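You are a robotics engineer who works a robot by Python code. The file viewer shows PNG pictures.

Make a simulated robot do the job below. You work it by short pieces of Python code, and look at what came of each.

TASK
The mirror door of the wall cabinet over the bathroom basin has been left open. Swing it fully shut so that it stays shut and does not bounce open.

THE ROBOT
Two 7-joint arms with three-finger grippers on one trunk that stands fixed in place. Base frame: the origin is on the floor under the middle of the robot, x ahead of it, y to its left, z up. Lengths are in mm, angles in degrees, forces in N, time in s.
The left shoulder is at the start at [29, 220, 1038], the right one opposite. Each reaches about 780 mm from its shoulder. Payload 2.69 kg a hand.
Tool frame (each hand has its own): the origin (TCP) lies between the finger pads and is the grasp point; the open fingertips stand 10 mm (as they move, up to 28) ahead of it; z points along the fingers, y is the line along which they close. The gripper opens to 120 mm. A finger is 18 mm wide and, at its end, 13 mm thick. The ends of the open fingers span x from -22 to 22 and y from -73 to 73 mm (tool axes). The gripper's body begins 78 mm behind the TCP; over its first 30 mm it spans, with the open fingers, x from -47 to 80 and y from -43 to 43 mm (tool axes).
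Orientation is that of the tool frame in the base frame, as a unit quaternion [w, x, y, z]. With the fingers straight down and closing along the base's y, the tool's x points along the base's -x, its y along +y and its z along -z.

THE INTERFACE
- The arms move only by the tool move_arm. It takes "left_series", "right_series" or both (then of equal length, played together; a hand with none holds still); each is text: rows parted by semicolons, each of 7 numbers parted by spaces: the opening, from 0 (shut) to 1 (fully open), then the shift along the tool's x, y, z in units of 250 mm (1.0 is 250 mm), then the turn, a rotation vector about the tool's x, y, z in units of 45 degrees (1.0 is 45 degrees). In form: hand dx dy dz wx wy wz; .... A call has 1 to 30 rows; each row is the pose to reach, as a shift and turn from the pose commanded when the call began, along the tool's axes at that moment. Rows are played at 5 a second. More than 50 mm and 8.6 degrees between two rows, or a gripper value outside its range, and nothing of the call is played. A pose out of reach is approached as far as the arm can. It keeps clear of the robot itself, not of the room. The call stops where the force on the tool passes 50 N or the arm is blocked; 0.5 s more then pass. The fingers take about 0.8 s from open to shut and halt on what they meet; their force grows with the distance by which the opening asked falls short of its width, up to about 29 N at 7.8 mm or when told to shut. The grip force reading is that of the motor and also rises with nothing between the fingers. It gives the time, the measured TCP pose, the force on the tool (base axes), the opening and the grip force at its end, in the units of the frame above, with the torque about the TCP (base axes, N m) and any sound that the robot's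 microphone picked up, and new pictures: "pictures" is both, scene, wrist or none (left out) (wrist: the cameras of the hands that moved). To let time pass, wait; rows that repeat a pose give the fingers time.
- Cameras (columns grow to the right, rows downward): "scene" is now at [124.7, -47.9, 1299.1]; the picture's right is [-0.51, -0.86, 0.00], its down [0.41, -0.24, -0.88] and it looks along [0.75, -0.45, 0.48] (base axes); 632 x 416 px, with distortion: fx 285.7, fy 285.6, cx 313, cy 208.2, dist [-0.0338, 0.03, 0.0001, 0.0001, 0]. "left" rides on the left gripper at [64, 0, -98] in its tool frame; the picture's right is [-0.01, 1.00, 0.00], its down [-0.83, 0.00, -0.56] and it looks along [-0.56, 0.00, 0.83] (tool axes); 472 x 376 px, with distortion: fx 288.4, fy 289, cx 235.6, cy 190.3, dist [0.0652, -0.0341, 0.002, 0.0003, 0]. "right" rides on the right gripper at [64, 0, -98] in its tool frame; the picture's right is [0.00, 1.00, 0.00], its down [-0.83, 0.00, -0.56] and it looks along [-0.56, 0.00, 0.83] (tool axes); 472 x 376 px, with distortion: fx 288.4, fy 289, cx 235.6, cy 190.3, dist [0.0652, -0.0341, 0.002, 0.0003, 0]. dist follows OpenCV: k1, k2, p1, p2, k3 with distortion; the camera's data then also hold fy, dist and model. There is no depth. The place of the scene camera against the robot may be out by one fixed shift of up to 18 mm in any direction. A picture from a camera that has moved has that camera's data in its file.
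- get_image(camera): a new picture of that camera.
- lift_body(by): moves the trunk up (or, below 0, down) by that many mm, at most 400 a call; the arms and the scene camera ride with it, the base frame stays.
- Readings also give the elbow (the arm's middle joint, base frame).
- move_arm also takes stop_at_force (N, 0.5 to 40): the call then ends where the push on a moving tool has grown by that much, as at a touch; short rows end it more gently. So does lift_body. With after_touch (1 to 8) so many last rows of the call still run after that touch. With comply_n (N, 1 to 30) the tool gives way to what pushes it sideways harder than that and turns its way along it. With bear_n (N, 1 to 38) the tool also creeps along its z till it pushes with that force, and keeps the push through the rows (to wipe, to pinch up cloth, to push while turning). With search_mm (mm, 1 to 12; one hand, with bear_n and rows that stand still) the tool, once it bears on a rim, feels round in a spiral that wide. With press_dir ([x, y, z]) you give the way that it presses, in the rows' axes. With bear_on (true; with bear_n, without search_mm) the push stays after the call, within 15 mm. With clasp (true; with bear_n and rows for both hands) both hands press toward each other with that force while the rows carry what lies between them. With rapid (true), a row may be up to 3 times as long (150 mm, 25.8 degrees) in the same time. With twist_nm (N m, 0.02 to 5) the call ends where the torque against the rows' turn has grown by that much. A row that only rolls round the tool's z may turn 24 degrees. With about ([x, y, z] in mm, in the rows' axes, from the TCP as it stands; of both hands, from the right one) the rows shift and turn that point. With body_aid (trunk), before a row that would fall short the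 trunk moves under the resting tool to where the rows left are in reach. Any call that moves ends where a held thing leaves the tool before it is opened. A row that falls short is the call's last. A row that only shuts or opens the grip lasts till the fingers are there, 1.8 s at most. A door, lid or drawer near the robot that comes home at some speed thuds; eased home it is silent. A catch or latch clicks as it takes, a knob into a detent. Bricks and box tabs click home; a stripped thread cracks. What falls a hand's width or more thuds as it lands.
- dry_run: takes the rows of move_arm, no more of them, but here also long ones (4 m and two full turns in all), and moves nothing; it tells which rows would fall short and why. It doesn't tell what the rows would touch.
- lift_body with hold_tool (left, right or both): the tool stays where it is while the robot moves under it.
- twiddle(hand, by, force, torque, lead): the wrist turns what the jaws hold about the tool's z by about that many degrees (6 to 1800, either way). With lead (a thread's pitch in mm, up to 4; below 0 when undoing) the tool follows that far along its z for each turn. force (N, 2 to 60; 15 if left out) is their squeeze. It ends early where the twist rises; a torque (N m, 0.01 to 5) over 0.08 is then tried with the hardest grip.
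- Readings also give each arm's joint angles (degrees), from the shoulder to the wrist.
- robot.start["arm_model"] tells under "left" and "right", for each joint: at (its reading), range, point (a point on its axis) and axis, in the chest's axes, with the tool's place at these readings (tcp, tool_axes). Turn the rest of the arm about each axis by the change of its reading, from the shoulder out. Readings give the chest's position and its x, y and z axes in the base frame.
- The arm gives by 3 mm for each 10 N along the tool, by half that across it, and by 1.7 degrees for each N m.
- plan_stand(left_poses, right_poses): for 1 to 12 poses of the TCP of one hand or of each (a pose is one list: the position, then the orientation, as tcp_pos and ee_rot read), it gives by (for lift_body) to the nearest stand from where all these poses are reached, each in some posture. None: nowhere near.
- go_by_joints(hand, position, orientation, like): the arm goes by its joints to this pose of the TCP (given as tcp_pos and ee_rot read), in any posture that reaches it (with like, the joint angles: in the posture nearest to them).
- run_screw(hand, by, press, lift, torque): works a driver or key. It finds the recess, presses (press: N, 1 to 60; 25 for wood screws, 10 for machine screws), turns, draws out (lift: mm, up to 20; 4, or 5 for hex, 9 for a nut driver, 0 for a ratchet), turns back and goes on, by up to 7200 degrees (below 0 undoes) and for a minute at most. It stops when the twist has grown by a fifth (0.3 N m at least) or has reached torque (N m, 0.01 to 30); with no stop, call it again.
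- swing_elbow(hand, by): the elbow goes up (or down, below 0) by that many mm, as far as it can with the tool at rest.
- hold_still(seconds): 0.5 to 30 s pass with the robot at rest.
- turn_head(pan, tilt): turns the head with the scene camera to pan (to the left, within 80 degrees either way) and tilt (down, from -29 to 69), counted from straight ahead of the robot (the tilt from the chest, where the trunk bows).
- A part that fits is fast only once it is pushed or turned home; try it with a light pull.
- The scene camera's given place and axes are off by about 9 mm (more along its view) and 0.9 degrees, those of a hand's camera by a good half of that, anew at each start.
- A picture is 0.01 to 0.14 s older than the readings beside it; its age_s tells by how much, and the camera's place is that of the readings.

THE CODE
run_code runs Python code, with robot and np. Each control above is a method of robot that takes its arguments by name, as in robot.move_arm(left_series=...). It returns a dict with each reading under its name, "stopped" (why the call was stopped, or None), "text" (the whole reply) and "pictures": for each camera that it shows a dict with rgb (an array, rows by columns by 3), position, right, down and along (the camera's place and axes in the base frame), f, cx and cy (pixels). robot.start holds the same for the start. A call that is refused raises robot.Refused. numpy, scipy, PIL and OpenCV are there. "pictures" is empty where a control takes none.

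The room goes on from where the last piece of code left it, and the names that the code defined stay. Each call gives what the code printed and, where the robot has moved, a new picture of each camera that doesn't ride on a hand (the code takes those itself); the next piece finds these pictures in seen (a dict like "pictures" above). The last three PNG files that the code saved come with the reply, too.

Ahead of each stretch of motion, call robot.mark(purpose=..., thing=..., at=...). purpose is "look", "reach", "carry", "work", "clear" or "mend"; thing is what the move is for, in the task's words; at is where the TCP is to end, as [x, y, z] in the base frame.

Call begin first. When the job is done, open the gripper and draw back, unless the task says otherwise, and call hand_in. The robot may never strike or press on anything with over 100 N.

Request:
begin()

```text
The code runs in /workdir/runs/start0.
t: 0.0
left_tcp_pos: [335.9, 221.2, 1145.9]
left_ee_rot: [0.001, -0.001, 1.0, 0.0]
left_ft_force: [0.0, 0.2, -0.2]
left_moment: [0.01, 0.0, -0.01]
left_gripper_width: 119.9
left_grasp_force: 0.1
left_joint angles: [169.6, 38.2, 65.8, 85.5, -44.0, -111.5, 45.7]
left_elbow: [151.5, 380.1, 1249.0]
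right_tcp_pos: [445.7, -220.0, 981.4]
right_ee_rot: [0.002, 0.0, 1.0, 0.0]
right_ft_force: [0.6, -0.7, 0.4]
right_moment: [0.0, 0.0, 0.0]
right_gripper_width: 120.0
right_grasp_force: 0.1
right_joint angles: [158.8, 29.4, 40.0, 86.4, -45.0, -79.4, 32.6]
right_elbow: [213.4, -348.5, 1231.1]
trunk travel left (down, up): [-402.0, 36.0]
chest position: [11.0, 1.2, 1043.4]
chest axes: [[0.9563, 0.0, -0.2924], [0.0, 1.0, 0.0], [0.2924, 0.0, 0.9563]]
head pan, tilt: [-30.7, -28.6]
at 0 s; pictures: scene
```

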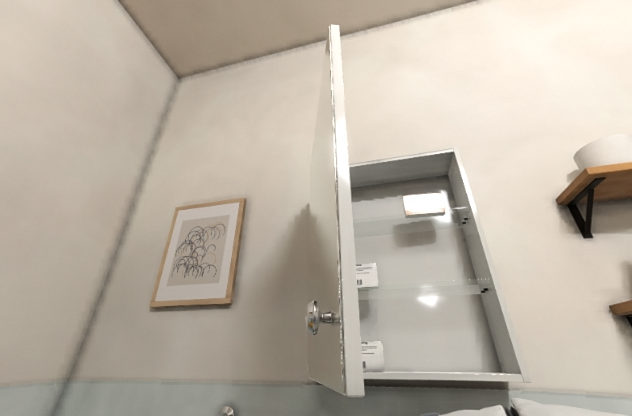

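```python
from PIL import Image
print({k:(v if k!='pictures' else list(v.keys())) for k,v in robot.start.items()})
for c in ['scene','left','right']:
    r=robot.get_image(camera=c)
    p=r['pictures'][c]
    print(c,{k:v for k,v in p.items() if k!='rgb'})
    im=Image.fromarray(p['rgb'])
    im.resize((im.width*2,im.height*2),Image.LANCZOS).save(f'{c}0.png')
    globals()['p0_'+c]=p
```

```text
{'stopped': None, 'text': 't: 0.0\nleft_tcp_pos: [335.9, 221.2, 1145.9]\nleft_ee_rot: [0.001, -0.001, 1.0, 0.0]\nleft_ft_force: [0.0, 0.2, -0.2]\nleft_moment: [0.01, 0.0, -0.01]\nleft_gripper_width: 119.9\nleft_grasp_force: 0.1\nleft_joint angles: [169.6, 38.2, 65.8, 85.5, -44.0, -111.5, 45.7]\nleft_elbow: [151.5, 380.1, 1249.0]\nright_tcp_pos: [445.7, -220.0, 981.4]\nright_ee_rot: [0.002, 0.0, 1.0, 0.0]\nright_ft_force: [0.6, -0.7, 0.4]\nright_moment: [0.0, 0.0, 0.0]\nright_gripper_width: 120.0\nright_grasp_force: 0.1\nright_joint angles: [158.8, 29.4, 40.0, 86.4, -45.0, -79.4, 32.6]\nright_elbow: [213.4, -348.5, 1231.1]\ntrunk travel left (down, up): [-402.0, 36.0]\nchest position: [11.0, 1.2, 1043.4]\nchest axes: [[0.9563, 0.0, -0.2924], [0.0, 1.0, 0.0], [0.2924, 0.0, 0.9563]]\nhead pan, tilt: [-30.7, -28.6]', 't': 0.0, 'left_tcp_pos': [335.9, 221.2, 1145.9], 'left_ee_rot': [0.001, -0.001, 1.0, 0.0], 'left_ft_force': [0.0, 0.2, -0.2], 'left_moment': [0.01, 0.0, -0.01], 'left_gripper_width': 119.9, 'left_grasp_force': 0.1, 'left_joint angles': [169.6, 38.2, 65.8, 85.5, -44.0, -111.5, 45.7], 'left_elbow': [151.5, 380.1, 1249.0], 'right_tcp_pos': [445.7, -220.0, 981.4], 'right_ee_rot': [0.002, 0.0, 1.0, 0.0], 'right_ft_force': [0.6, -0.7, 0.4], 'right_moment': [0.0, 0.0, 0.0], 'right_gripper_width': 120.0, 'right_grasp_force': 0.1, 'right_joint angles': [158.8, 29.4, 40.0, 86.4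, -45.0, -79.4, 32.6], 'right_elbow': [213.4, -348.5, 1231.1], 'trunk travel left (down, up)': [-402.0, 36.0], 'chest position': [11.0, 1.2, 1043.4], 'chest axes': [[0.9563, 0.0, -0.2924], [0.0, 1.0, 0.0], [0.2924, 0.0, 0.9563]], 'head pan, tilt': [-30.7, -28.6], 'pictures': ['scene', 'right', 'left'], 'arm_model': {'left': {'at': [169.6, 38.25, 65.8, 85.45, -43.96, -111.46, 45.67], 'range': [[-66.0, 170.0], [-23.0, 147.0], [-147.0, 147.0], [2.0, 144.0], [-164.0, 164.0], [-115.0, 115.0], [-172.0, 172.0]], 'point': [[20.0, 154.2, 0.0], [20.0, 220.2, 0.0], [32.4, 274.3, 67.5], [75.6, 380.2, 238.6], [122.8, 342.1, 305.8], [216.8, 220.5, 404.7], [233.0, 220.5, 352.2]], 'axis': [[0.0, -1.0, 0.0], [-0.9836, 0.0, 0.1806], [-0.1418, -0.6191, -0.7724], [0.8513, 0.3219, -0.4143], [-0.5148, 0.665, -0.5411], [-0.6831, -0.6995, -0.2098], [-0.2937, 0.0002, 0.9559]], 'slides': [False, False, False, False, False, False, False], 'tcp': [281.6, 220.5, 194.1], 'tool_axes': [[-0.9559, -0.001, -0.2937], [-0.0009, 1.0, -0.0005], [0.2937, -0.0002, -0.9559]]}, 'right': {'at': [158.8, 29.44, 40.02, 86.44, -44.98, -79.39, 32.55], 'range': [[-66.0, 170.0], [-23.0, 147.0], [-147.0, 147.0], [2.0, 144.0], [-164.0, 164.0], [-115.0, 115.0], [-172.0, 172.0]], 'point': [[20.0, -154.2, 0.0], [20.0, -220.2, 0.0], [47.5, -263.2, 70.9], [135.2, -347.5, 236.9], [215.4, -316.9, 265.7], [370.1, -220.3, 278.1], [386.3, -220.4, 225.6]], 'axis': [[0.0, -1.0, 0.0], [0.9323, 0.0, -0.3617], [0.315, -0.4915, 0.8119], [-0.4635, 0.6669, 0.5835], [0.8462, 0.5285, 0.0681], [0.5137, -0.8431, 0.1592], [0.295, -0.0007, -0.9555]], 'slides': [False, False, False, False, False, False, False], 'tcp': [435.1, -220.5, 67.6], 'tool_axes': [[-0.9555, 0.0003, -0.295], [0.0005, 1.0, -0.0006], [0.295, -0.0007, -0.9555]]}}}
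scene {'position': array([ 124.7,  -47.9, 1299.1]), 'right': array([-0.51  , -0.8601,  0.    ]), 'down': array([ 0.4124, -0.2445, -0.8776]), 'along': array([ 0.7548, -0.4476,  0.4794]), 'f': 285.7, 'cx': 313.0, 'cy': 208.2, 'fy': 285.6, 'dist': array([-0.0338,  0.03  ,  0.0001,  0.0001,  0.    ]), 'model': 'radial', 'age_s': 0.09}
left {'position': array([ 272.1,  220.2, 1244.4]), 'right': array([4.7e-03, 1.0e+00, 7.0e-04]), 'down': array([ 0.8309, -0.0043,  0.5563]), 'along': array([ 0.5563, -0.0021, -0.8309]), 'f': 288.4, 'cx': 235.6, 'cy': 190.3, 'fy': 289.0, 'dist': array([ 0.0652, -0.0341,  0.002 ,  0.0003,  0.    ]), 'model': 'radial', 'age_s': 0.1}
right {'position': array([ 382. , -220.4, 1079.7]), 'right': array([-4.9e-03,  1.0e+00, -2.0e-04]), 'down': array([0.8301, 0.0042, 0.5576]), 'along': array([ 0.5576,  0.0026, -0.8301]), 'f': 288.4, 'cx': 235.6, 'cy': 190.3, 'fy': 289.0, 'dist': array([ 0.0652, -0.0341,  0.002 ,  0.0003,  0.    ]), 'model': 'radial', 'age_s': 0.097}
at 0 s; pictures: scene0.png, left0.png, right0.png
```

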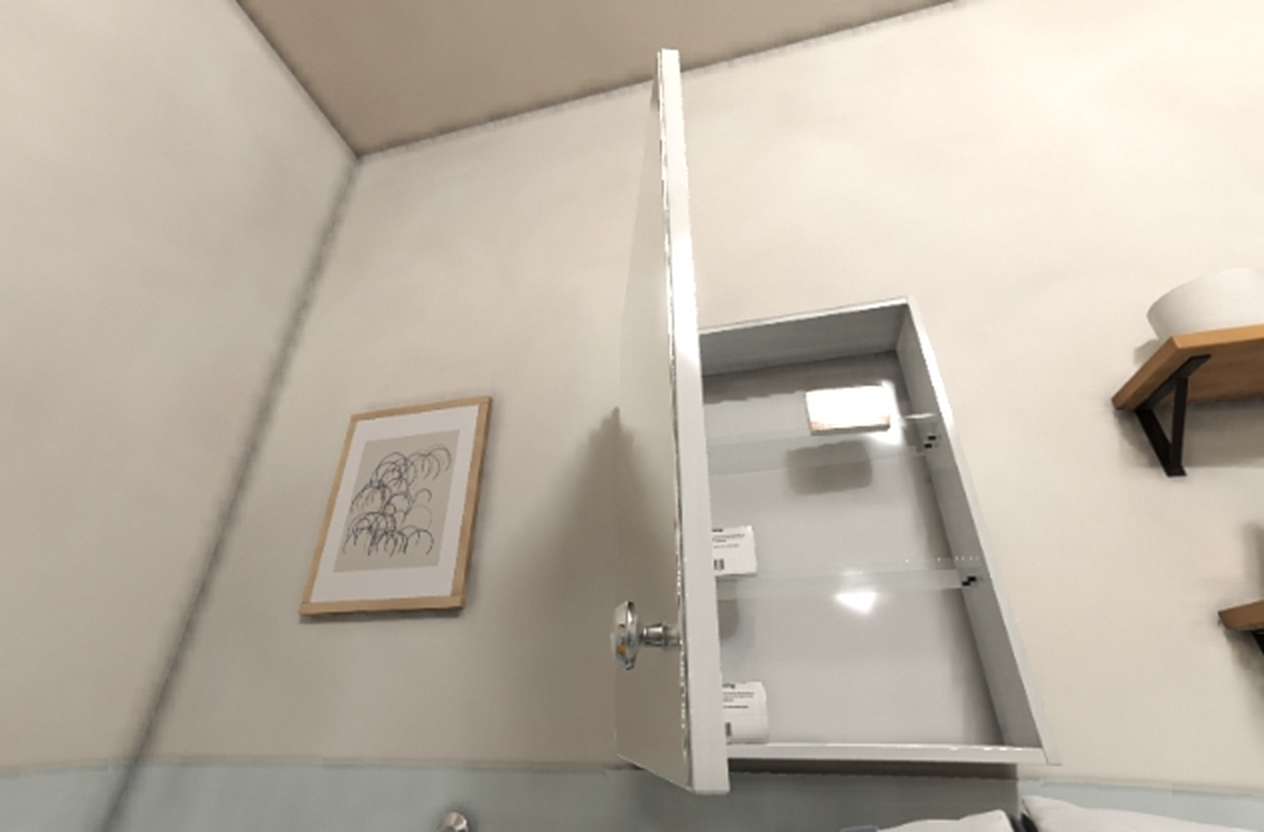

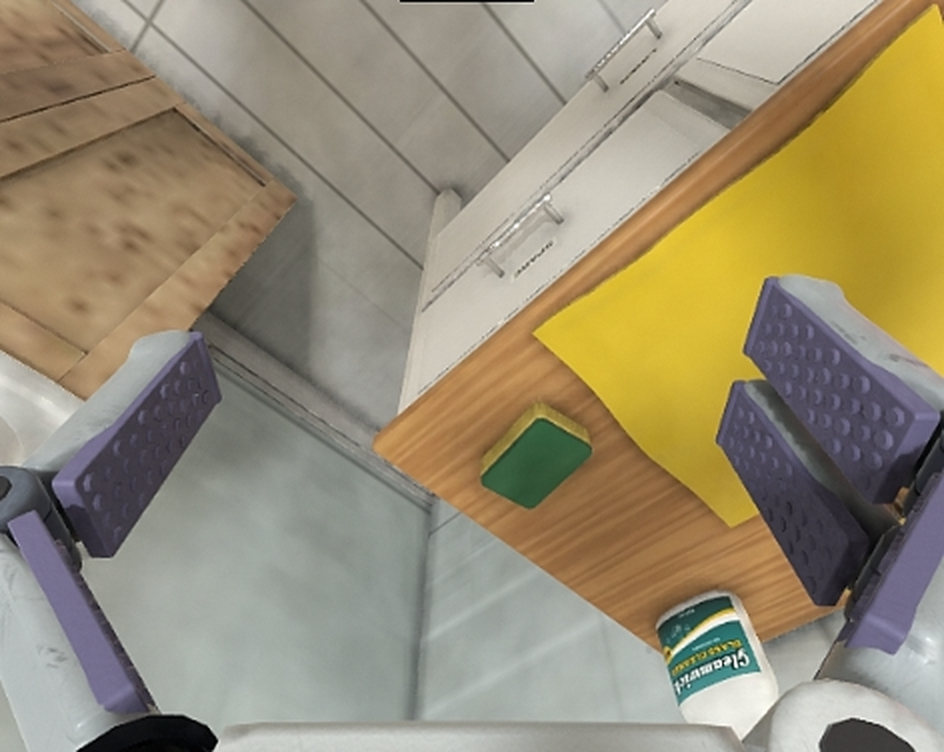

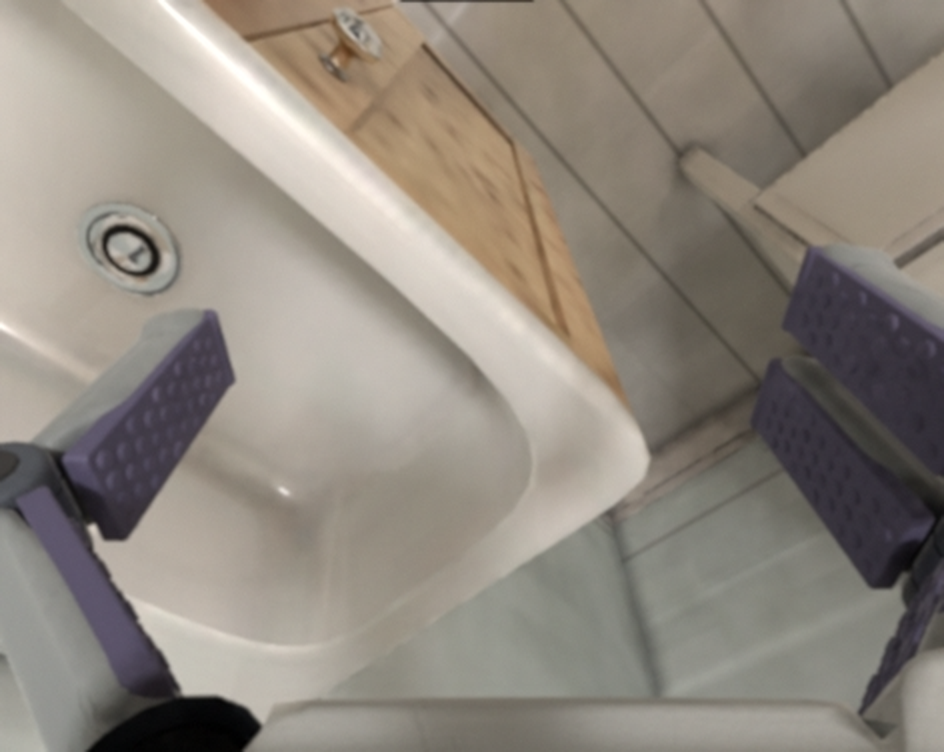

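```python
import cv2
from PIL import ImageDraw
np.set_printoptions(precision=3,suppress=True)
def Kof(p): return np.array([[p['f'],0,p['cx']],[0,p['fy'],p['cy']],[0,0,1.]])
def ray(p,u,v):
    n=cv2.undistortPoints(np.array([[[u,v]]],float),Kof(p),np.array(p['dist']))[0,0]
    d=n[0]*np.array(p['right'])+n[1]*np.array(p['down'])+np.array(p['along'])
    return d/np.linalg.norm(d)
def proj(p,X):
    X=np.atleast_2d(np.array(X,float))-p['position']
    C=np.stack([X@p['right'],X@p['down'],X@p['along']],1)
    return cv2.projectPoints(C,np.zeros(3),np.zeros(3),Kof(p),np.array(p['dist']))[0][:,0]
def crop(p,box,s,name,pts=None,step=10):
    x0,y0,x1,y1=box
    im=Image.fromarray(p['rgb']).crop(box).resize(((x1-x0)*s,(y1-y0)*s),Image.BICUBIC)
    d=ImageDraw.Draw(im)
    for x in range((x0//step+1)*step,x1,step):
        X=(x-x0+.5)*s; d.line([X,0,X,8],fill='red'); d.text((X+2,8),str(x),fill='red')
    for y in range((y0//step+1)*step,y1,step):
        Y=(y-y0+.5)*s; d.line([0,Y,8,Y],fill='red'); d.text((10,Y-5),str(y),fill='red')
    if pts is not None:
        for (u,v) in pts:
            X=(u-x0+.5)*s;Y=(v-y0+.5)*s
            d.ellipse([X-2,Y-2,X+2,Y+2],outline='lime')
    im.save(name)
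crop(p0_scene,(290,280,400,410),8,'a.png')
crop(p0_scene,(430,130,540,400),4,'b.png')
crop(p0_scene,(290,10,380,220),5,'c.png')
```

```text
at 0 s; pictures: a.png, b.png, c.png
```

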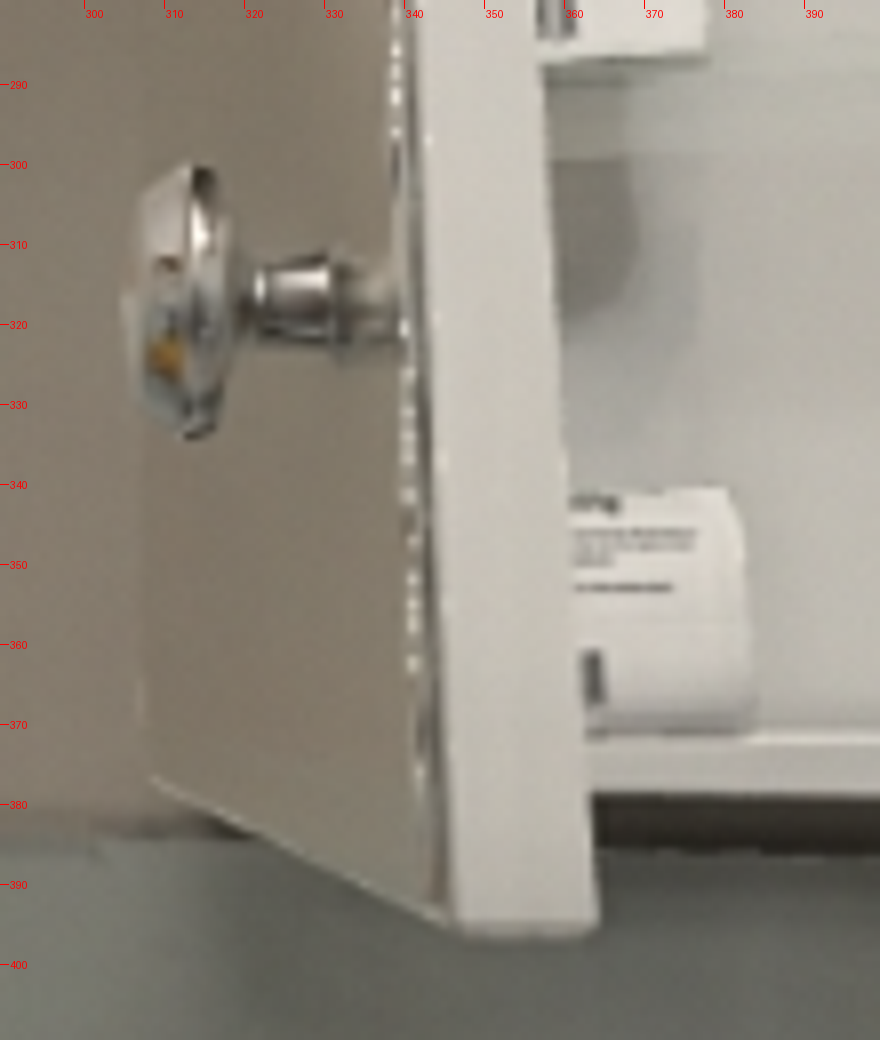

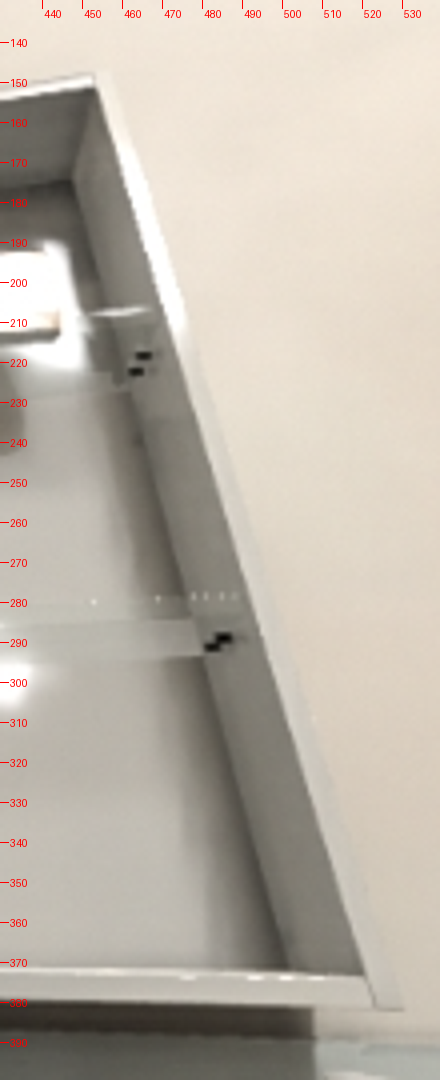

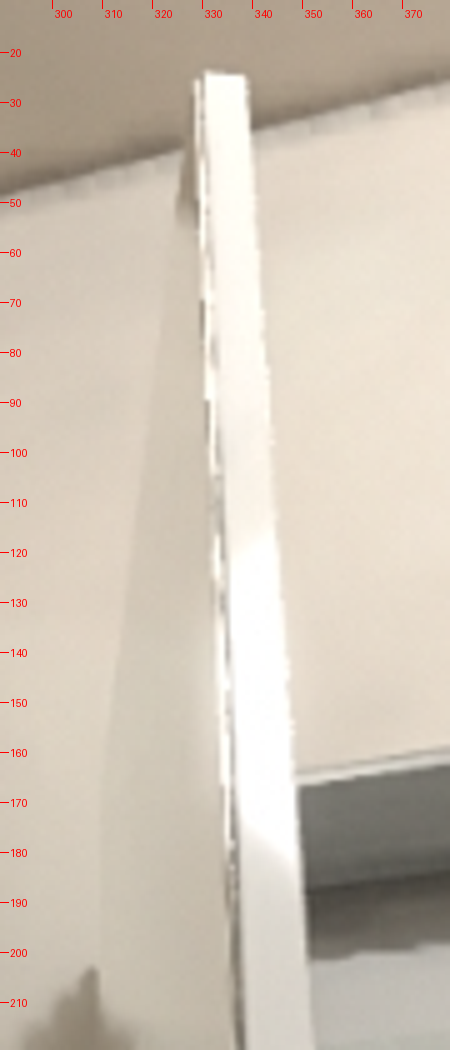

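```python
p=p0_scene
def hdir(p,a,b):
    n=np.cross(ray(p,*a),ray(p,*b)); d=np.cross(n,[0,0,1]); d/=np.linalg.norm(d); return d,np.degrees(np.arctan2(d[1],d[0]))
print('ceil',hdir(p,(179.5,77.5),(476,1)))
print('ceil left',hdir(p,(179.5,77.5),(118,0)))
print('cab top',hdir(p,(349,166.5),(453,151)))
print('pic top',hdir(p,(176,207),(245,198)))
def azel(d): return np.degrees(np.arctan2(d[1],d[0])), d[2]/np.hypot(d[0],d[1])
P=dict(free_top_out=(330.5,23.8),free_top_in=(338.5,24.5),free_bot_out=(346,395.5),free_bot_in=(364.3,395),hinge_bot=(308,377),hinge_top=(310,160),cab_tr=(456,147.5),cab_br=(530,381.5),knob=(307,317),knob_base=(331,317),back_tr=(447.5,174.5),back_br=(508,388))
for k,v in P.items(): print(k,azel(ray(p,*v)))
def vert(a,b,H=600):
    az,t1=azel(ray(p,*P[a])); az2,t2=azel(ray(p,*P[b])); r=H/(t1-t2); az=np.radians((az+az2)/2)
    return p['position']+[r*np.cos(az),r*np.sin(az),r*t2]
for a,b in [('free_top_out','free_bot_out'),('free_top_in','free_bot_in'),('hinge_top','hinge_bot'),('cab_tr','cab_br')]: print(a,vert(a,b))
# floor lines from hand cameras
def onz(p,u,v,z):
    d=ray(p,u,v); return p['position']+d*(z-p['position'][2])/d[2]
for uv in [(305,255),(378,192)]: print(onz(p0_right,*uv,0))
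for uv in [(105,157),(186,216)]: print(onz(p0_left,*uv,0))
```

```text
ceil (array([-0.709, -0.705,  0.   ]), np.float64(-135.19368737615224))
ceil left (array([-0.687,  0.727,  0.   ]), np.float64(133.36470785975808))
cab top (array([-0.707, -0.707,  0.   ]), np.float64(-135.02085577048305))
pic top (array([-0.697, -0.717,  0.   ]), np.float64(-134.1718694509513))
free_top_out (np.float64(-36.90884781736795), np.float64(1.8492031410769747))
free_top_in (np.float64(-39.703668355603355), np.float64(1.8295131437955874))
free_bot_out (np.float64(-36.23580473771284), np.float64(-0.08440286929200005))
free_bot_in (np.float64(-39.293631240521954), np.float64(-0.08266095796580361))
hinge_bot (np.float64(-29.796018487277316), np.float64(-0.037393858448860305))
hinge_top (np.float64(-29.912555539172438), np.float64(0.7879099982639586))
cab_tr (np.float64(-63.719020187607626), np.float64(0.7218492373029666))
cab_br (np.float64(-63.78011003930105), np.float64(-0.03976630627834891))
knob (np.float64(-29.52760821288463), np.float64(0.13538486802431987))
knob_base (np.float64(-34.07923361918083), np.float64(0.13514712658186473))
back_tr (np.float64(-60.66401433392594), np.float64(0.6159541191553908))
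back_br (np.float64(-60.84024993913928), np.float64(-0.05603332834172165))
free_top_out [ 373.904 -232.789 1272.91 ]
free_top_in [ 366.824 -247.482 1273.163]
hinge_top [ 755.227 -409.8   1271.914]
cab_tr [ 473.14  -754.453 1267.772]
[1514.167  150.004    0.   ]
[1112.45   418.582    0.   ]
[ 910.712 -404.641    0.   ]
[1273.59   -56.823    0.   ]
at 0 s; pictures: none, as the robot has not moved
```

```python
robot.mark(purpose="look",thing="mirror door and the basin under it",at=robot.start['right_tcp_pos'])
r=robot.turn_head(pan=-55,tilt=12)
print(r['text'])
p1=r['pictures']['scene']
print({k:v for k,v in p1.items() if k!='rgb'})
im=Image.fromarray(p1['rgb']); im.resize((im.width*2,im.height*2),Image.LANCZOS).save('scene1.png')
```

```text
t: 1.5
left_tcp_pos: [335.9, 221.2, 1145.9]
left_ee_rot: [0.001, -0.001, 1.0, 0.0]
left_ft_force: [-0.2, -0.3, 0.8]
left_moment: [-0.01, 0.02, 0.02]
left_gripper_width: 119.9
left_grasp_force: 0.1
left_joint angles: [169.6, 38.3, 65.8, 85.5, -44.0, -111.5, 45.7]
left_elbow: [151.5, 380.1, 1249.0]
right_tcp_pos: [445.7, -220.0, 981.4]
right_ee_rot: [0.002, 0.0, 1.0, 0.0]
right_ft_force: [0.0, 0.4, 0.4]
right_moment: [0.0, 0.0, 0.05]
right_gripper_width: 120.0
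right_grasp_force: 0.0
right_joint angles: [158.8, 29.4, 40.0, 86.4, -45.0, -79.4, 32.6]
right_elbow: [213.4, -348.5, 1231.1]
trunk travel left (down, up): [-402.0, 36.0]
chest position: [11.0, 1.2, 1043.4]
chest axes: [[0.9563, 0.0, -0.2924], [0.0, 1.0, 0.0], [0.2924, 0.0, 0.9563]]
head pan, tilt: [-55.0, 12.1]
{'position': array([ 114.7, -101. , 1218.4]), 'right': array([-0.819, -0.574,  0.   ]), 'down': array([-0.12 ,  0.171, -0.978]), 'along': array([ 0.561, -0.801, -0.209]), 'f': 285.7, 'cx': 313.0, 'cy': 208.2, 'fy': 285.6, 'dist': array([-0.034,  0.03 ,  0.   ,  0.   ,  0.   ]), 'model': 'radial', 'age_s': 0.098}
at 1 s; pictures: scene, scene1.png
```

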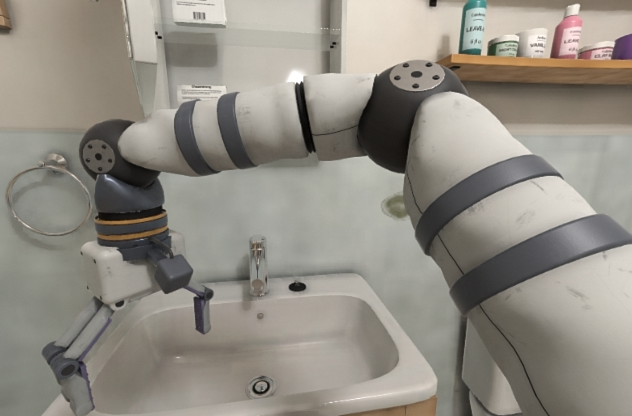

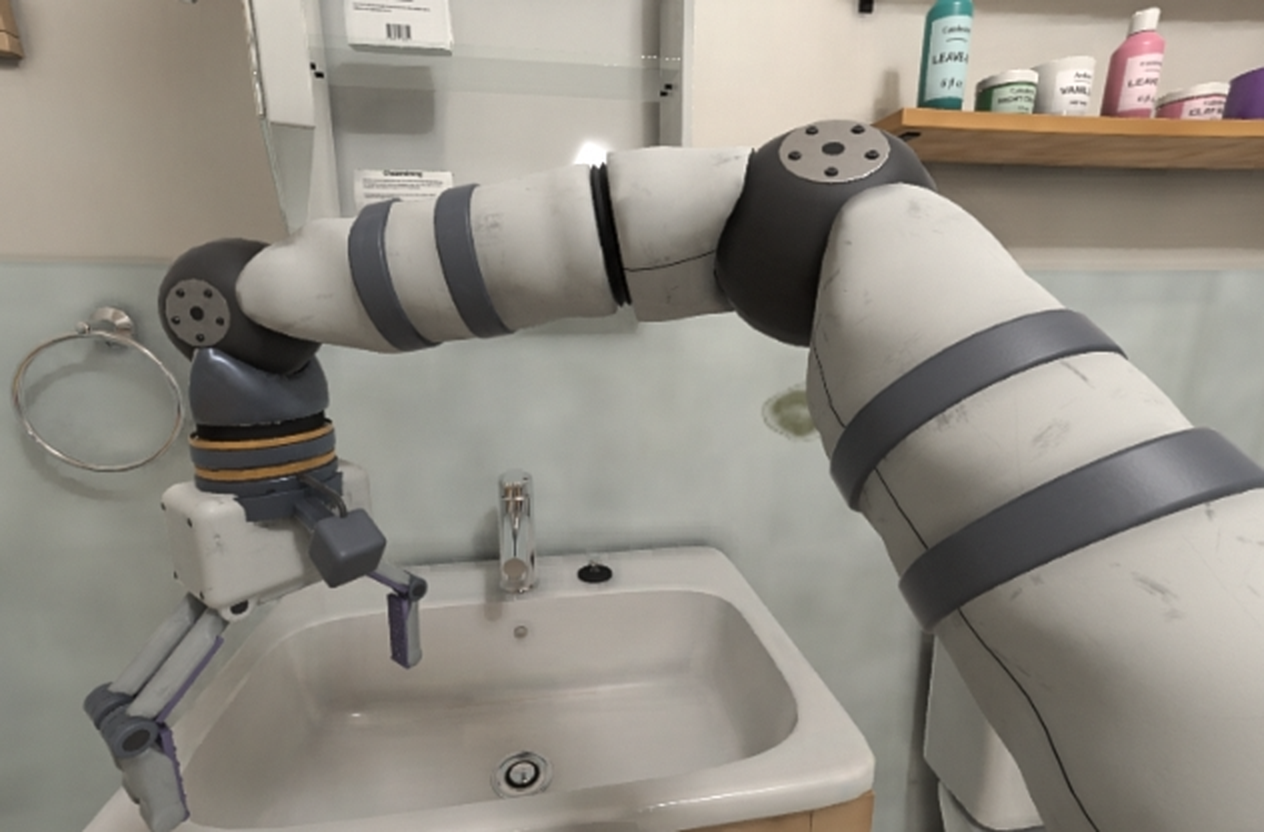

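```python
crop(p1,(105,0,240,135),8,'a.png')
crop(p1,(280,0,400,90),8,'b.png')
crop(p0_scene,(350,250,500,380),7,'c.png')
```

```text
at 1 s; pictures: a.png, b.png, c.png
```

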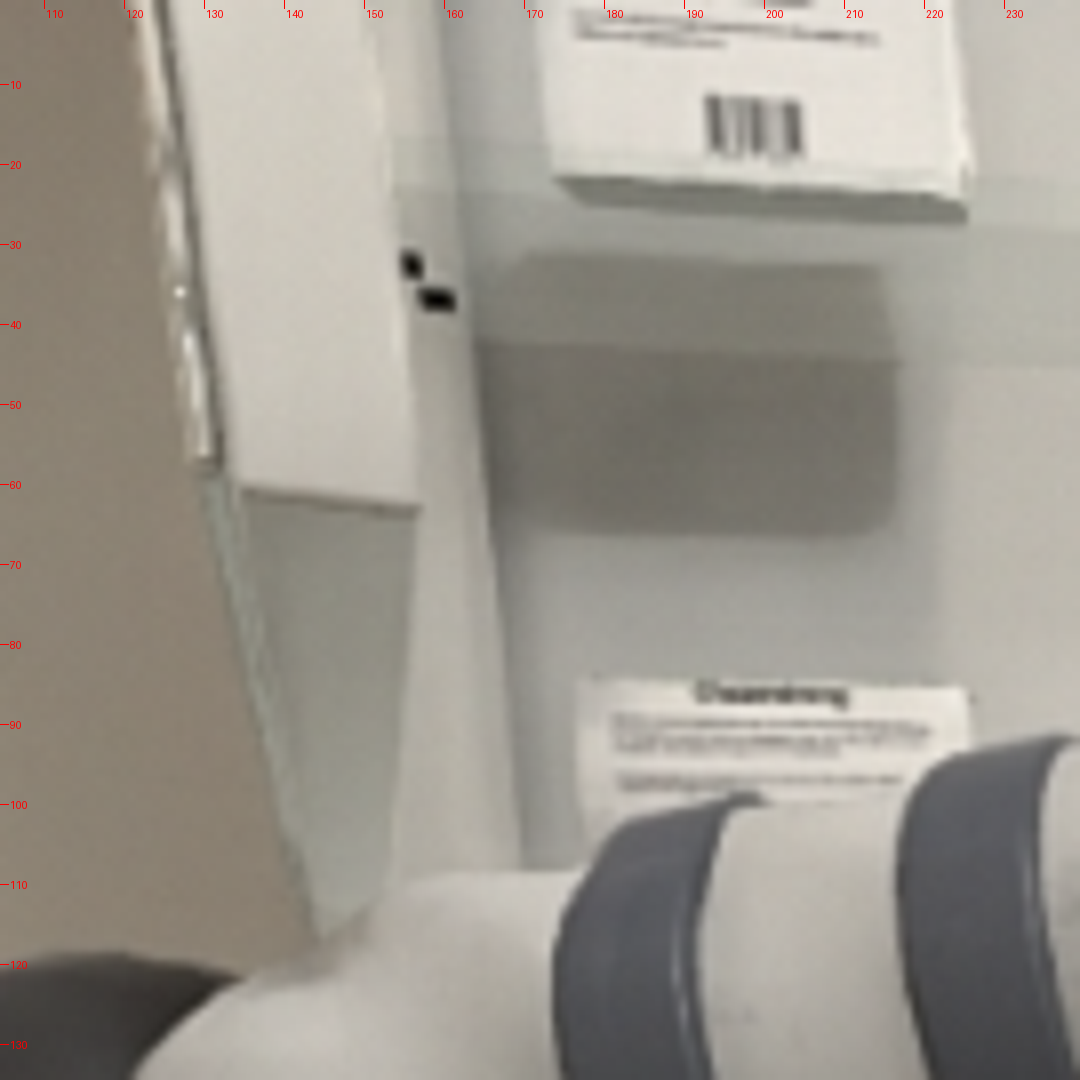

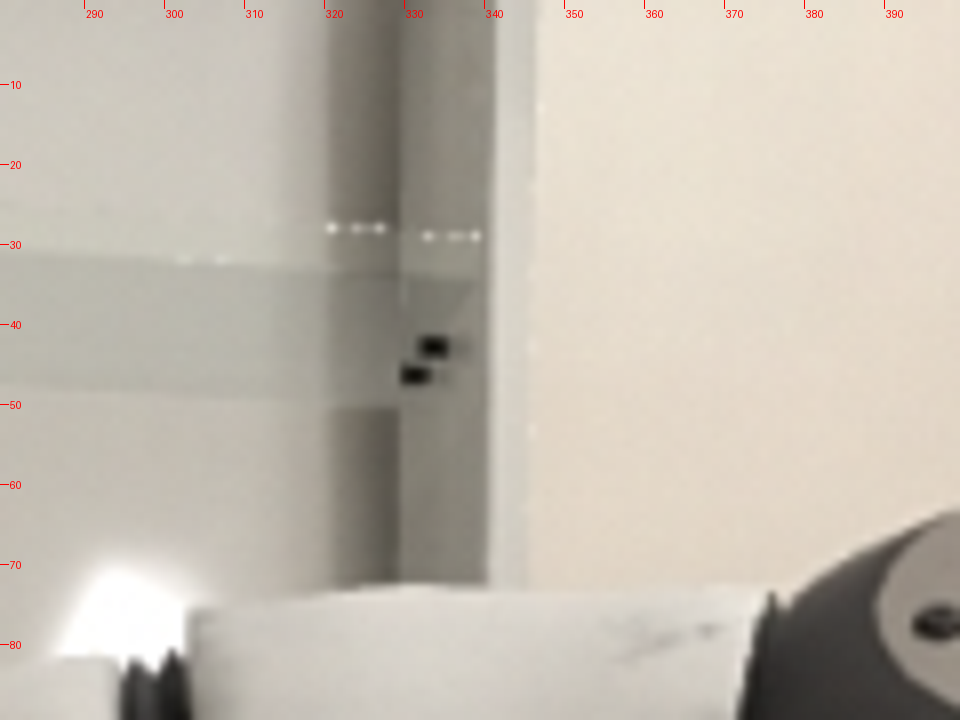

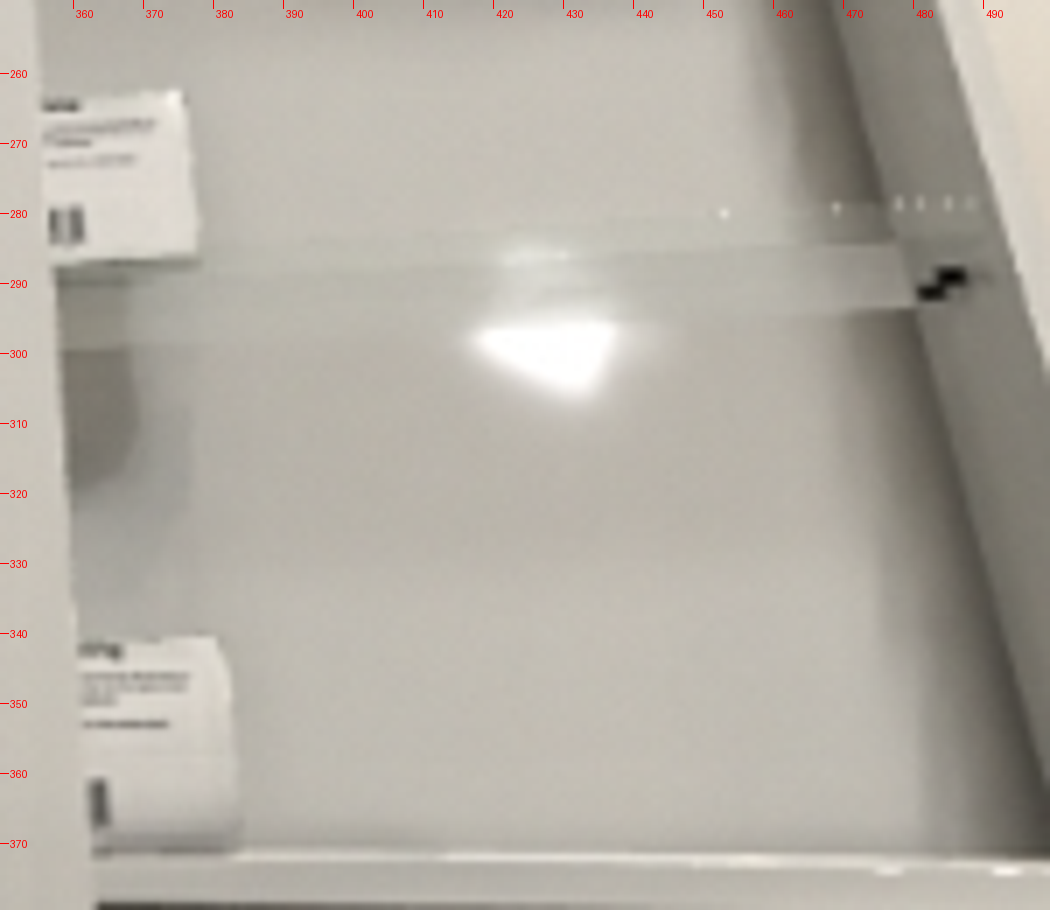

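```python
def tri(obs):
    A=np.zeros((3,3));b=np.zeros(3)
    for p,uv in obs:
        d=ray(p,*uv);M=np.eye(3)-np.outer(d,d);A+=M;b+=M@p['position']
    X=np.linalg.solve(A,b)
    return X,[np.round(proj(p,X)[0]-uv,1) for p,uv in obs]
p0=p0_scene
nW=np.array([.7071,-.7071,0]); tW=np.array([-.7071,-.7071,0])
M=dict(free_out=((346,395.5),(134.3,60.5)),free_in=((364.3,395),(157,63)),pin1=((485.3,289),(333.6,42.8)),pin2=((482.5,291.2),(331.3,46.3)),box=((378,286),(225.5,24.5)),barcode=((361.3,284.3),(204.8,19)),hinge=((308,377),(144,117)),pic=((231.5,303.5),(11,28)),brk=((588,237),(433,6)),shelf=((609,305),(428,68)),ring=((228,413),(52,163)))
for k,(a,b) in M.items():
    X,e=tri([(p0,a),(p1,b)]); print(k,X,e,'n',round(X@nW,1),'t',round(X@tW,1))
X,e=tri([(p0_right,(65,124)),(p1,(260.3,386.5))]);print('drain',X,e,X@nW,X@tW)
print(proj(p1,[[445.7,-280,971.4],[445.7,-160,971.4],[445.7,-220,1201],[213.4,-348.5,1231.1],[382,-220.4,1079.7]]))
```

```text
free_out [ 336.917 -203.58  1276.964] [array([ 0.2, -0.1]), array([-0.2,  0.1])] n 382.2 t -94.3
free_in [ 329.91  -215.676 1277.119] [array([-0.1,  0.1]), array([ 0.2, -0.1])] n 385.8 t -80.8
pin1 [ 458.124 -665.975 1435.152] [array([ 0.2, -0.1]), array([-0.2,  0.1])] n 794.9 t 147.0
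pin2 [ 474.309 -682.816 1435.617] [array([ 0.3, -0.1]), array([-0.2,  0.1])] n 818.2 t 147.4
box [ 609.664 -507.538 1454.072] [array([ 0.2, -0.1]), array([-0.2,  0.1])] n 790.0 t -72.2
barcode [ 630.698 -476.485 1458.492] [array([ 0.1, -0.1]), array([-0.1,  0.1])] n 782.9 t -109.0
hinge [ 692.971 -373.335 1274.632] [array([0., 0.]), array([-0., -0.])] n 754.0 t -226.0
pic [ 988.171 -282.605 1452.538] [array([-0.1,  0.1]), array([ 0.2, -0.1])] n 898.6 t -498.9
brk [ 323.54  -907.796 1556.756] [array([ 0.6, -0.2]), array([-0.5,  0.2])] n 870.7 t 413.1
shelf [ 316.868 -837.847 1400.35 ] [array([ 9. , -0.5]), array([-5.3,  0.4])] n 816.5 t 368.4
ring [ 946.907 -292.695 1189.041] [array([-2.2,  2.2]), array([ 2.5, -1.9])] n 876.5 t -462.6
drain [ 544.606 -484.99   661.187] [array([-7.8, -0.5]), array([-3.2,  3.5])] 728.0272974707862 -42.15449624210741
[[187.917 335.375]
 [ 74.983 400.541]
 [111.634 165.333]
 [382.544 132.572]
 [158.061 293.788]]
at 1 s; pictures: none, as the robot has not moved
```

```python
from scipy.spatial.transform import Rotation as Rot
from scipy.optimize import least_squares
am=robot.start['arm_model']['right']
Cp=np.array(robot.start['chest position']); Ca=np.array(robot.start['chest axes']).T
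def fk(q,Cp=Cp):
    R=np.eye(3);T=np.zeros(3);pts=[];axs=[]
    for i in range(7):
        pt=np.array(am['point'][i]);ax=np.array(am['axis'][i]);ax=ax/np.linalg.norm(ax)
        pts.append(Cp+Ca@(R@pt+T));axs.append(Ca@R@ax)
        Ri=Rot.from_rotvec(ax*np.radians(q[i]-am['at'][i])).as_matrix()
        T=T+R@(pt-Ri@pt);R=R@Ri
    return Cp+Ca@(R@np.array(am['tcp'])+T), Ca@R@np.array(am['tool_axes']).T, np.array(pts),np.array(axs)
q0=np.array(am['at'])
t,R,pts,axs=fk(q0);print(t,R,pts,axs,sep='\n')
crop(p1,(30,105,230,416),4,'a.png',pts=proj(p1,[pts[5]+s*axs[5] for s in(-40,-20,0)]+[[445.7+dx,-280,971.4] for dx in(-9,9)]+[[445.7+dx,-160,971.4] for dx in(-22,22)]))
crop(p1,(345,50,480,185),7,'b.png',pts=proj(p1,[pts[3]+s*axs[3] for s in(40,20,0)]))
```

```text
[ 446.852 -219.3    980.823]
[[-1.     0.     0.003]
 [ 0.     1.    -0.001]
 [-0.003 -0.001 -1.   ]]
[[  30.126 -153.    1037.552]
 [  30.126 -219.    1037.552]
 [  77.155 -262.    1097.313]
 [ 209.561 -346.3   1230.415]
 [ 294.678 -315.7   1234.506]
 [ 446.243 -219.1   1201.13 ]
 [ 446.384 -219.2   1146.187]]
[[ 0.    -1.     0.   ]
 [ 0.786  0.    -0.618]
 [ 0.539 -0.492  0.684]
 [-0.273  0.667  0.694]
 [ 0.829  0.528 -0.182]
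 [ 0.538 -0.843  0.002]
 [ 0.003 -0.001 -1.   ]]
at 1 s; pictures: a.png, b.png
```

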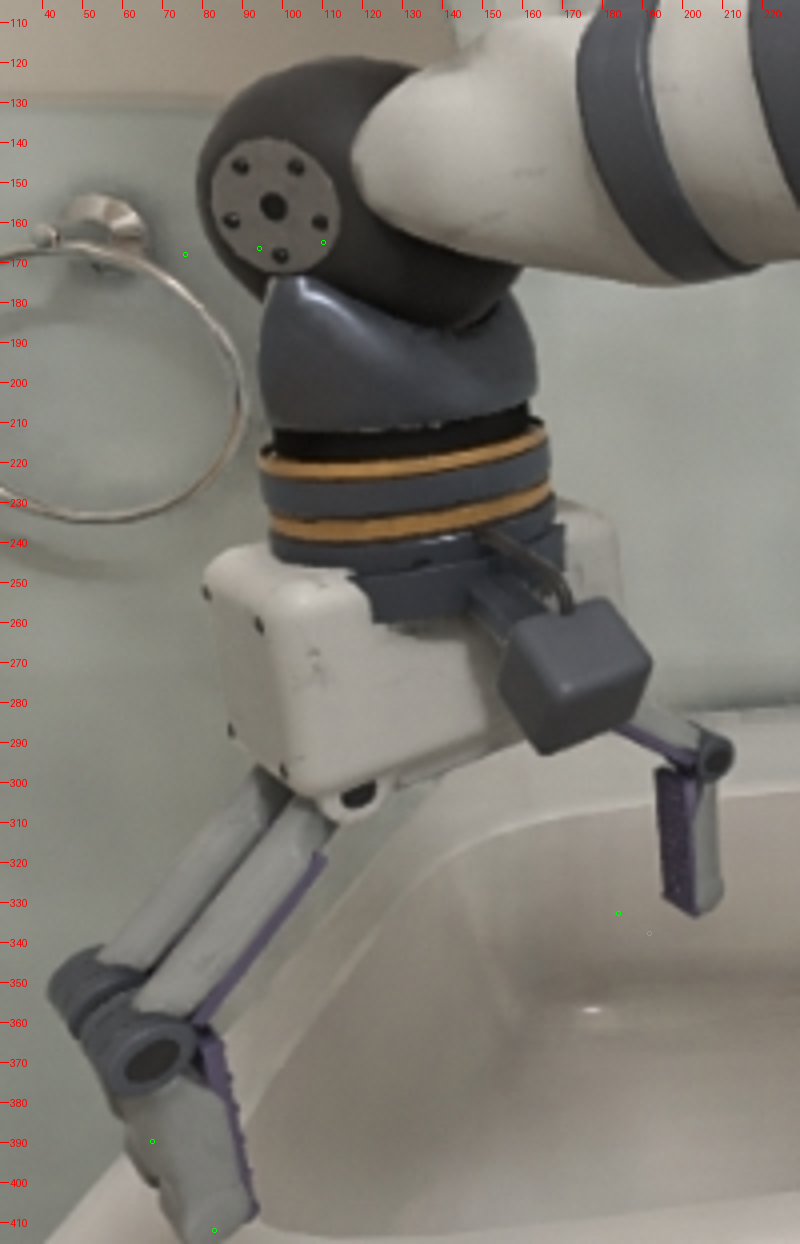

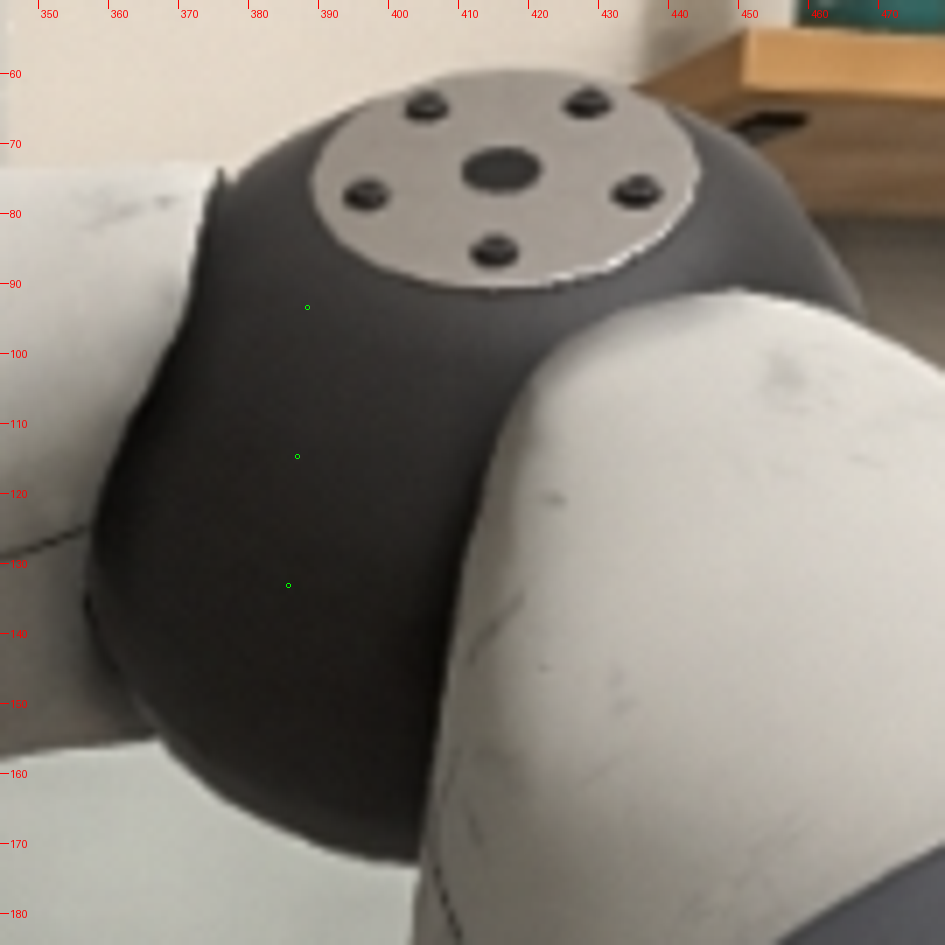

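```python
def adj(p,x):
    # x: base shift(3), mount shift in cam axes(3), mount rot in cam axes(3, deg)
    A=np.stack([p['right'],p['down'],p['along']],1)
    q=dict(p);q['position']=p['position']+x[:3]+A@x[3:6]
    B=A@Rot.from_rotvec(np.radians(x[6:9])).as_matrix()
    q['right'],q['down'],q['along']=B.T
    return q
W=np.array([445.1,-219.9,1201.5]);E=np.array([213.4,-348.5,1231.1])
def res(x):
    a=adj(p1,x);b=adj(p0,x);r=[]
    for X,uv,s in [((454.7,-280,971.4),(195.3,328.5),1),((436.7,-280,971.4),(203.3,333.3),1),((423.7,-160,971.4),(93.5,407),1.5),(W+x[9]*axs[5],(97.7,156.2),1),(pts[3]+x[10]*axs[3],(416.2,73.8),4),(W,(121,153),2.5),(pts[3],(414,117),4)]:
        r+=list((proj(a,X)[0]-uv)/s)
    X,e=tri([(p0_right,(65,124)),(a,(260.3,386.5))]); r+=list((proj(a,X)[0]-(260.3,386.5))/1.5)
    for k in ['free_out','free_in','pin1','pin2','box','barcode','pic']:
        X,e=tri([(b,M[k][0]),(a,M[k][1])]); r+=list((proj(a,X)[0]-M[k][1])/.3)
    for u,v in [('free_top_out','free_bot_out'),('free_top_in','free_bot_in'),('cab_tr','cab_br')]:
        r.append((azel(ray(b,*P[u]))[0]-azel(ray(b,*P[v]))[0])/.3)
    r+=list(x[:3]/9)+list(x[3:6]/[4,4,8])+list(x[6:9]/.55)+[(x[9]+32)/6,(x[10]-45)/8]
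    return np.array(r)
s=least_squares(res,np.r_[np.zeros(9),-32,45]);xc=s.x;print(xc,s.fun[:16])
a1=adj(p1,xc);a0=adj(p0,xc)
G={}
for k,(a,b) in M.items():
    X,e=tri([(a0,a),(a1,b)]);G[k]=X; print(k,X,e,'n',round(X@nW,1),'t',round(X@tW,1))
print(hdir(a0,(179.5,77.5),(476,1)),hdir(a0,(349,166.5),(453,151)))
p=a0
r0=np.linalg.norm((G['free_out']-p['position'])[:2]);Hd=r0*(azel(ray(p,*P['free_top_out']))[1]-azel(ray(p,*P['free_bot_out']))[1]);print('H',Hd)
X=vert('cab_tr','cab_br',Hd);print('cab br',X,X@nW,X@tW)
u=G['free_out']-G['hinge'];u[2]=0;print(np.linalg.norm(u),np.degrees(np.arctan2(u[1],u[0])))
```

```text
[ 12.578   3.697  -8.676  -3.202   0.238   3.586  -0.193  -0.354  -0.075
 -31.545  42.285] [-0.634  0.119 -0.62   0.376  1.24   0.471 -0.049 -0.901 -0.006 -0.132
  0.914  0.503 -1.156  0.706 -0.499  0.564]
free_out [ 361.187 -202.564 1268.274] [array([ 0.1, -0. ]), array([-0.1,  0. ])] n 398.6 t -112.2
free_in [ 354.151 -215.132 1268.463] [array([-0.2,  0.2]), array([ 0.3, -0.2])] n 402.5 t -98.3
pin1 [ 495.695 -689.236 1433.86 ] [array([-0.,  0.]), array([ 0.1, -0. ])] n 837.9 t 136.9
pin2 [ 512.826 -706.899 1434.308] [array([ 0., -0.]), array([0., 0.])] n 862.5 t 137.2
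box [ 648.315 -517.469 1451.086] [array([ 0.2, -0.1]), array([-0.2,  0.1])] n 824.3 t -92.5
barcode [ 669.114 -484.457 1455.279] [array([ 0.1, -0.1]), array([-0.1,  0.1])] n 815.7 t -130.6
hinge [ 725.052 -373.387 1264.457] [array([-0.1,  0.1]), array([ 0.1, -0.1])] n 776.7 t -248.7
pic [1021.08  -277.51  1444.165] [array([0., 0.]), array([-0., -0.])] n 918.2 t -525.8
brk [ 360.638 -960.461 1567.751] [array([ 0.3, -0.1]), array([-0.2,  0.1])] n 934.1 t 424.1
shelf [ 352.657 -886.206 1400.726] [array([ 8.3, -0.5]), array([-4.9,  0.4])] n 876.0 t 377.3
ring [ 971.833 -286.206 1177.113] [array([-2.3,  2.2]), array([ 2.5, -2. ])] n 889.6 t -484.8
(array([-0.708, -0.706,  0.   ]), np.float64(-135.08069371136565)) (array([-0.709, -0.706,  0.   ]), np.float64(-135.1165229621136))
H 521.8548092735246
cab br [ 448.955 -655.9   1264.264] 781.2430042778086 146.33052125891675
401.9678473181994 154.8514921993275
at 1 s; pictures: none, as the robot has not moved
```

```python
from scipy.spatial.transform import Slerp
Hh=np.array([725.,-373.4,0]); ZB=1266
def Rq(q): return Rot.from_quat([q[1],q[2],q[3],q[0]]).as_matrix()
def qR(R):
    q=Rot.from_matrix(R).as_quat(); return [q[3],q[0],q[1],q[2]]
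def ori(az,el,roll):
    az,el=np.radians([az,el]); z=np.array([np.cos(el)*np.cos(az),np.cos(el)*np.sin(az),np.sin(el)])
    y=np.array([-np.sin(az),np.cos(az),0]); x=np.cross(y,z)
    return np.stack([x,y,z],1)@Rot.from_euler('z',roll,degrees=True).as_matrix()
def rows(pos0,R0,poses):
    return '; '.join(' '.join(f'{v:.5f}' for v in [g,*(R0.T@(t-pos0)/250),*(np.degrees(Rot.from_matrix(R0.T@R).as_rotvec())/45)]) for g,t,R in poses)
def dframe(th):
    th=np.radians(th);u=np.array([np.cos(th),np.sin(th),0]);m=np.array([np.sin(th),-np.cos(th),0]);return u,m
rng=np.array(am['range'])
def ik(t,R,qs,w=.02):
    def f(q):
        a,B,_,_=fk(q);return np.r_[a-t,200*Rot.from_matrix(R.T@B).as_rotvec(),w*(q-qs)]
    s=least_squares(f,np.clip(qs,rng[:,0]+1,rng[:,1]-1),bounds=(rng[:,0],rng[:,1]));return s.x,np.linalg.norm(s.fun[:6])
pos0=np.array(robot.start['right_tcp_pos']);R0=Rq(robot.start['right_ee_rot'])
u,m=dframe(154.9)
tip=Hh+320*u+70*m+[0,0,1300]
for roll in [0,-30,-60,-90]:
    R1=ori(-65,30,roll);t1=tip-27*R1[:,2]
    print('roll',roll,'turn',np.degrees(Rot.from_matrix(R0.T@R1).magnitude()),t1,R1[:,0])
    sl=Slerp([0,1],Rot.from_matrix([R0,R1]));q=q0.copy()
    ps=[(1-s,pos0+s*(t1-pos0),sl(s).as_matrix()) for s in np.linspace(0,1,21)[1:]]
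    for i,(g,t,R) in enumerate(ps):
        q,e=ik(t,R,q)
        if i%4==3: print(np.round(q),round(e,1),np.round(fk(q)[2][3]),np.round(fk(q)[2][5]))
    d=robot.dry_run(right_series=rows(pos0,R0,ps));print(d)
```

```text
roll 0 turn 129.932041449659 [ 455.03  -153.074 1286.5  ] [ 0.211 -0.453 -0.866]
[170.  26.  45. 100. -63. -77.  58.] 0.0 [ 171. -330. 1269.] [ 372. -152. 1242.]
[170.  22.  56. 106. -84. -90.  81.] 0.0 [ 171. -306. 1279.] [ 322.  -84. 1246.]
[ 170.   12.   57.  106.  -99. -103.   95.] 0.0 [ 175. -257. 1289.] [ 304.  -28. 1225.]
[ 170.    1.   51.  100. -111. -112.  103.] 0.0 [ 178. -200. 1289.] [ 323.    9. 1196.]
[ 170.  -13.   35.   88. -118. -115.  109.] 0.0 [ 178. -137. 1276.] [ 374.   20. 1176.]
{'stopped': None, 'text': 'every row is in reach', 'every row is in reach': '', 'pictures': {}}
roll -30 turn 122.88666907838467 [ 455.03  -153.074 1286.5  ] [-0.27  -0.604 -0.75 ]
[170.  20.  41.  95. -58. -79.  50.] 0.0 [ 176. -302. 1277.] [ 388. -138. 1243.]
[170.  14.  51.  98. -77. -93.  67.] 0.0 [ 177. -270. 1286.] [ 347.  -63. 1249.]
[ 170.    5.   53.   97.  -92. -104.   75.] 0.0 [ 178. -223. 1290.] [ 330.   -8. 1230.]
[ 170.   -4.   48.   94. -106. -113.   77.] 0.0 [ 178. -179. 1286.] [ 339.   21. 1200.]
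[ 170.  -13.   35.   88. -118. -115.   79.] 0.0 [ 178. -137. 1276.] [ 374.   20. 1176.]
{'stopped': None, 'text': 'every row is in reach', 'every row is in reach': '', 'pictures': {}}
roll -60 turn 119.95727197039508 [ 455.03  -153.074 1286.5  ] [-0.679 -0.593 -0.433]
[169.  16.  39.  89. -53. -83.  43.] 0.0 [ 186. -280. 1278.] [ 406. -127. 1244.]
[170.   6.  45.  89. -69. -94.  51.] 0.0 [ 180. -231. 1288.] [ 375.  -47. 1251.]
[ 170.   -2.   47.   88.  -84. -105.   53.] 0.0 [ 179. -188. 1287.] [ 358.    8. 1232.]
[ 170.   -9.   43.   88. -100. -112.   52.] 0.0 [ 178. -155. 1282.] [ 357.   31. 1202.]
[ 170.  -13.   35.   88. -118. -115.   49.] 0.0 [ 178. -137. 1276.] [ 374.   20. 1176.]
{'stopped': None, 'text': 'every row is in reach', 'every row is in reach': '', 'pictures': {}}
roll -90 turn 121.5130454261937 [ 455.03  -153.074 1286.5  ] [-0.906 -0.423 -0.   ]
[165.  13.  39.  83. -52. -89.  36.] 0.0 [ 201. -268. 1270.] [ 425. -119. 1243.]
[169.  -2.  37.  79. -60. -97.  34.] 0.0 [ 188. -194. 1282.] [ 404.  -35. 1250.]
[ 170.  -11.   36.   78.  -74. -105.   30.] 0.0 [ 179. -146. 1279.] [ 387.   20. 1231.]
[ 170.  -15.   36.   81.  -94. -111.   25.] 0.0 [ 176. -128. 1274.] [ 376.   39. 1201.]
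[ 170.  -13.   35.   88. -118. -115.   19.] 0.0 [ 178. -137. 1276.] [ 374.   20. 1176.]
{'stopped': None, 'text': 'every row is in reach', 'every row is in reach': '', 'pictures': {}}
at 1 s; pictures: scene
```

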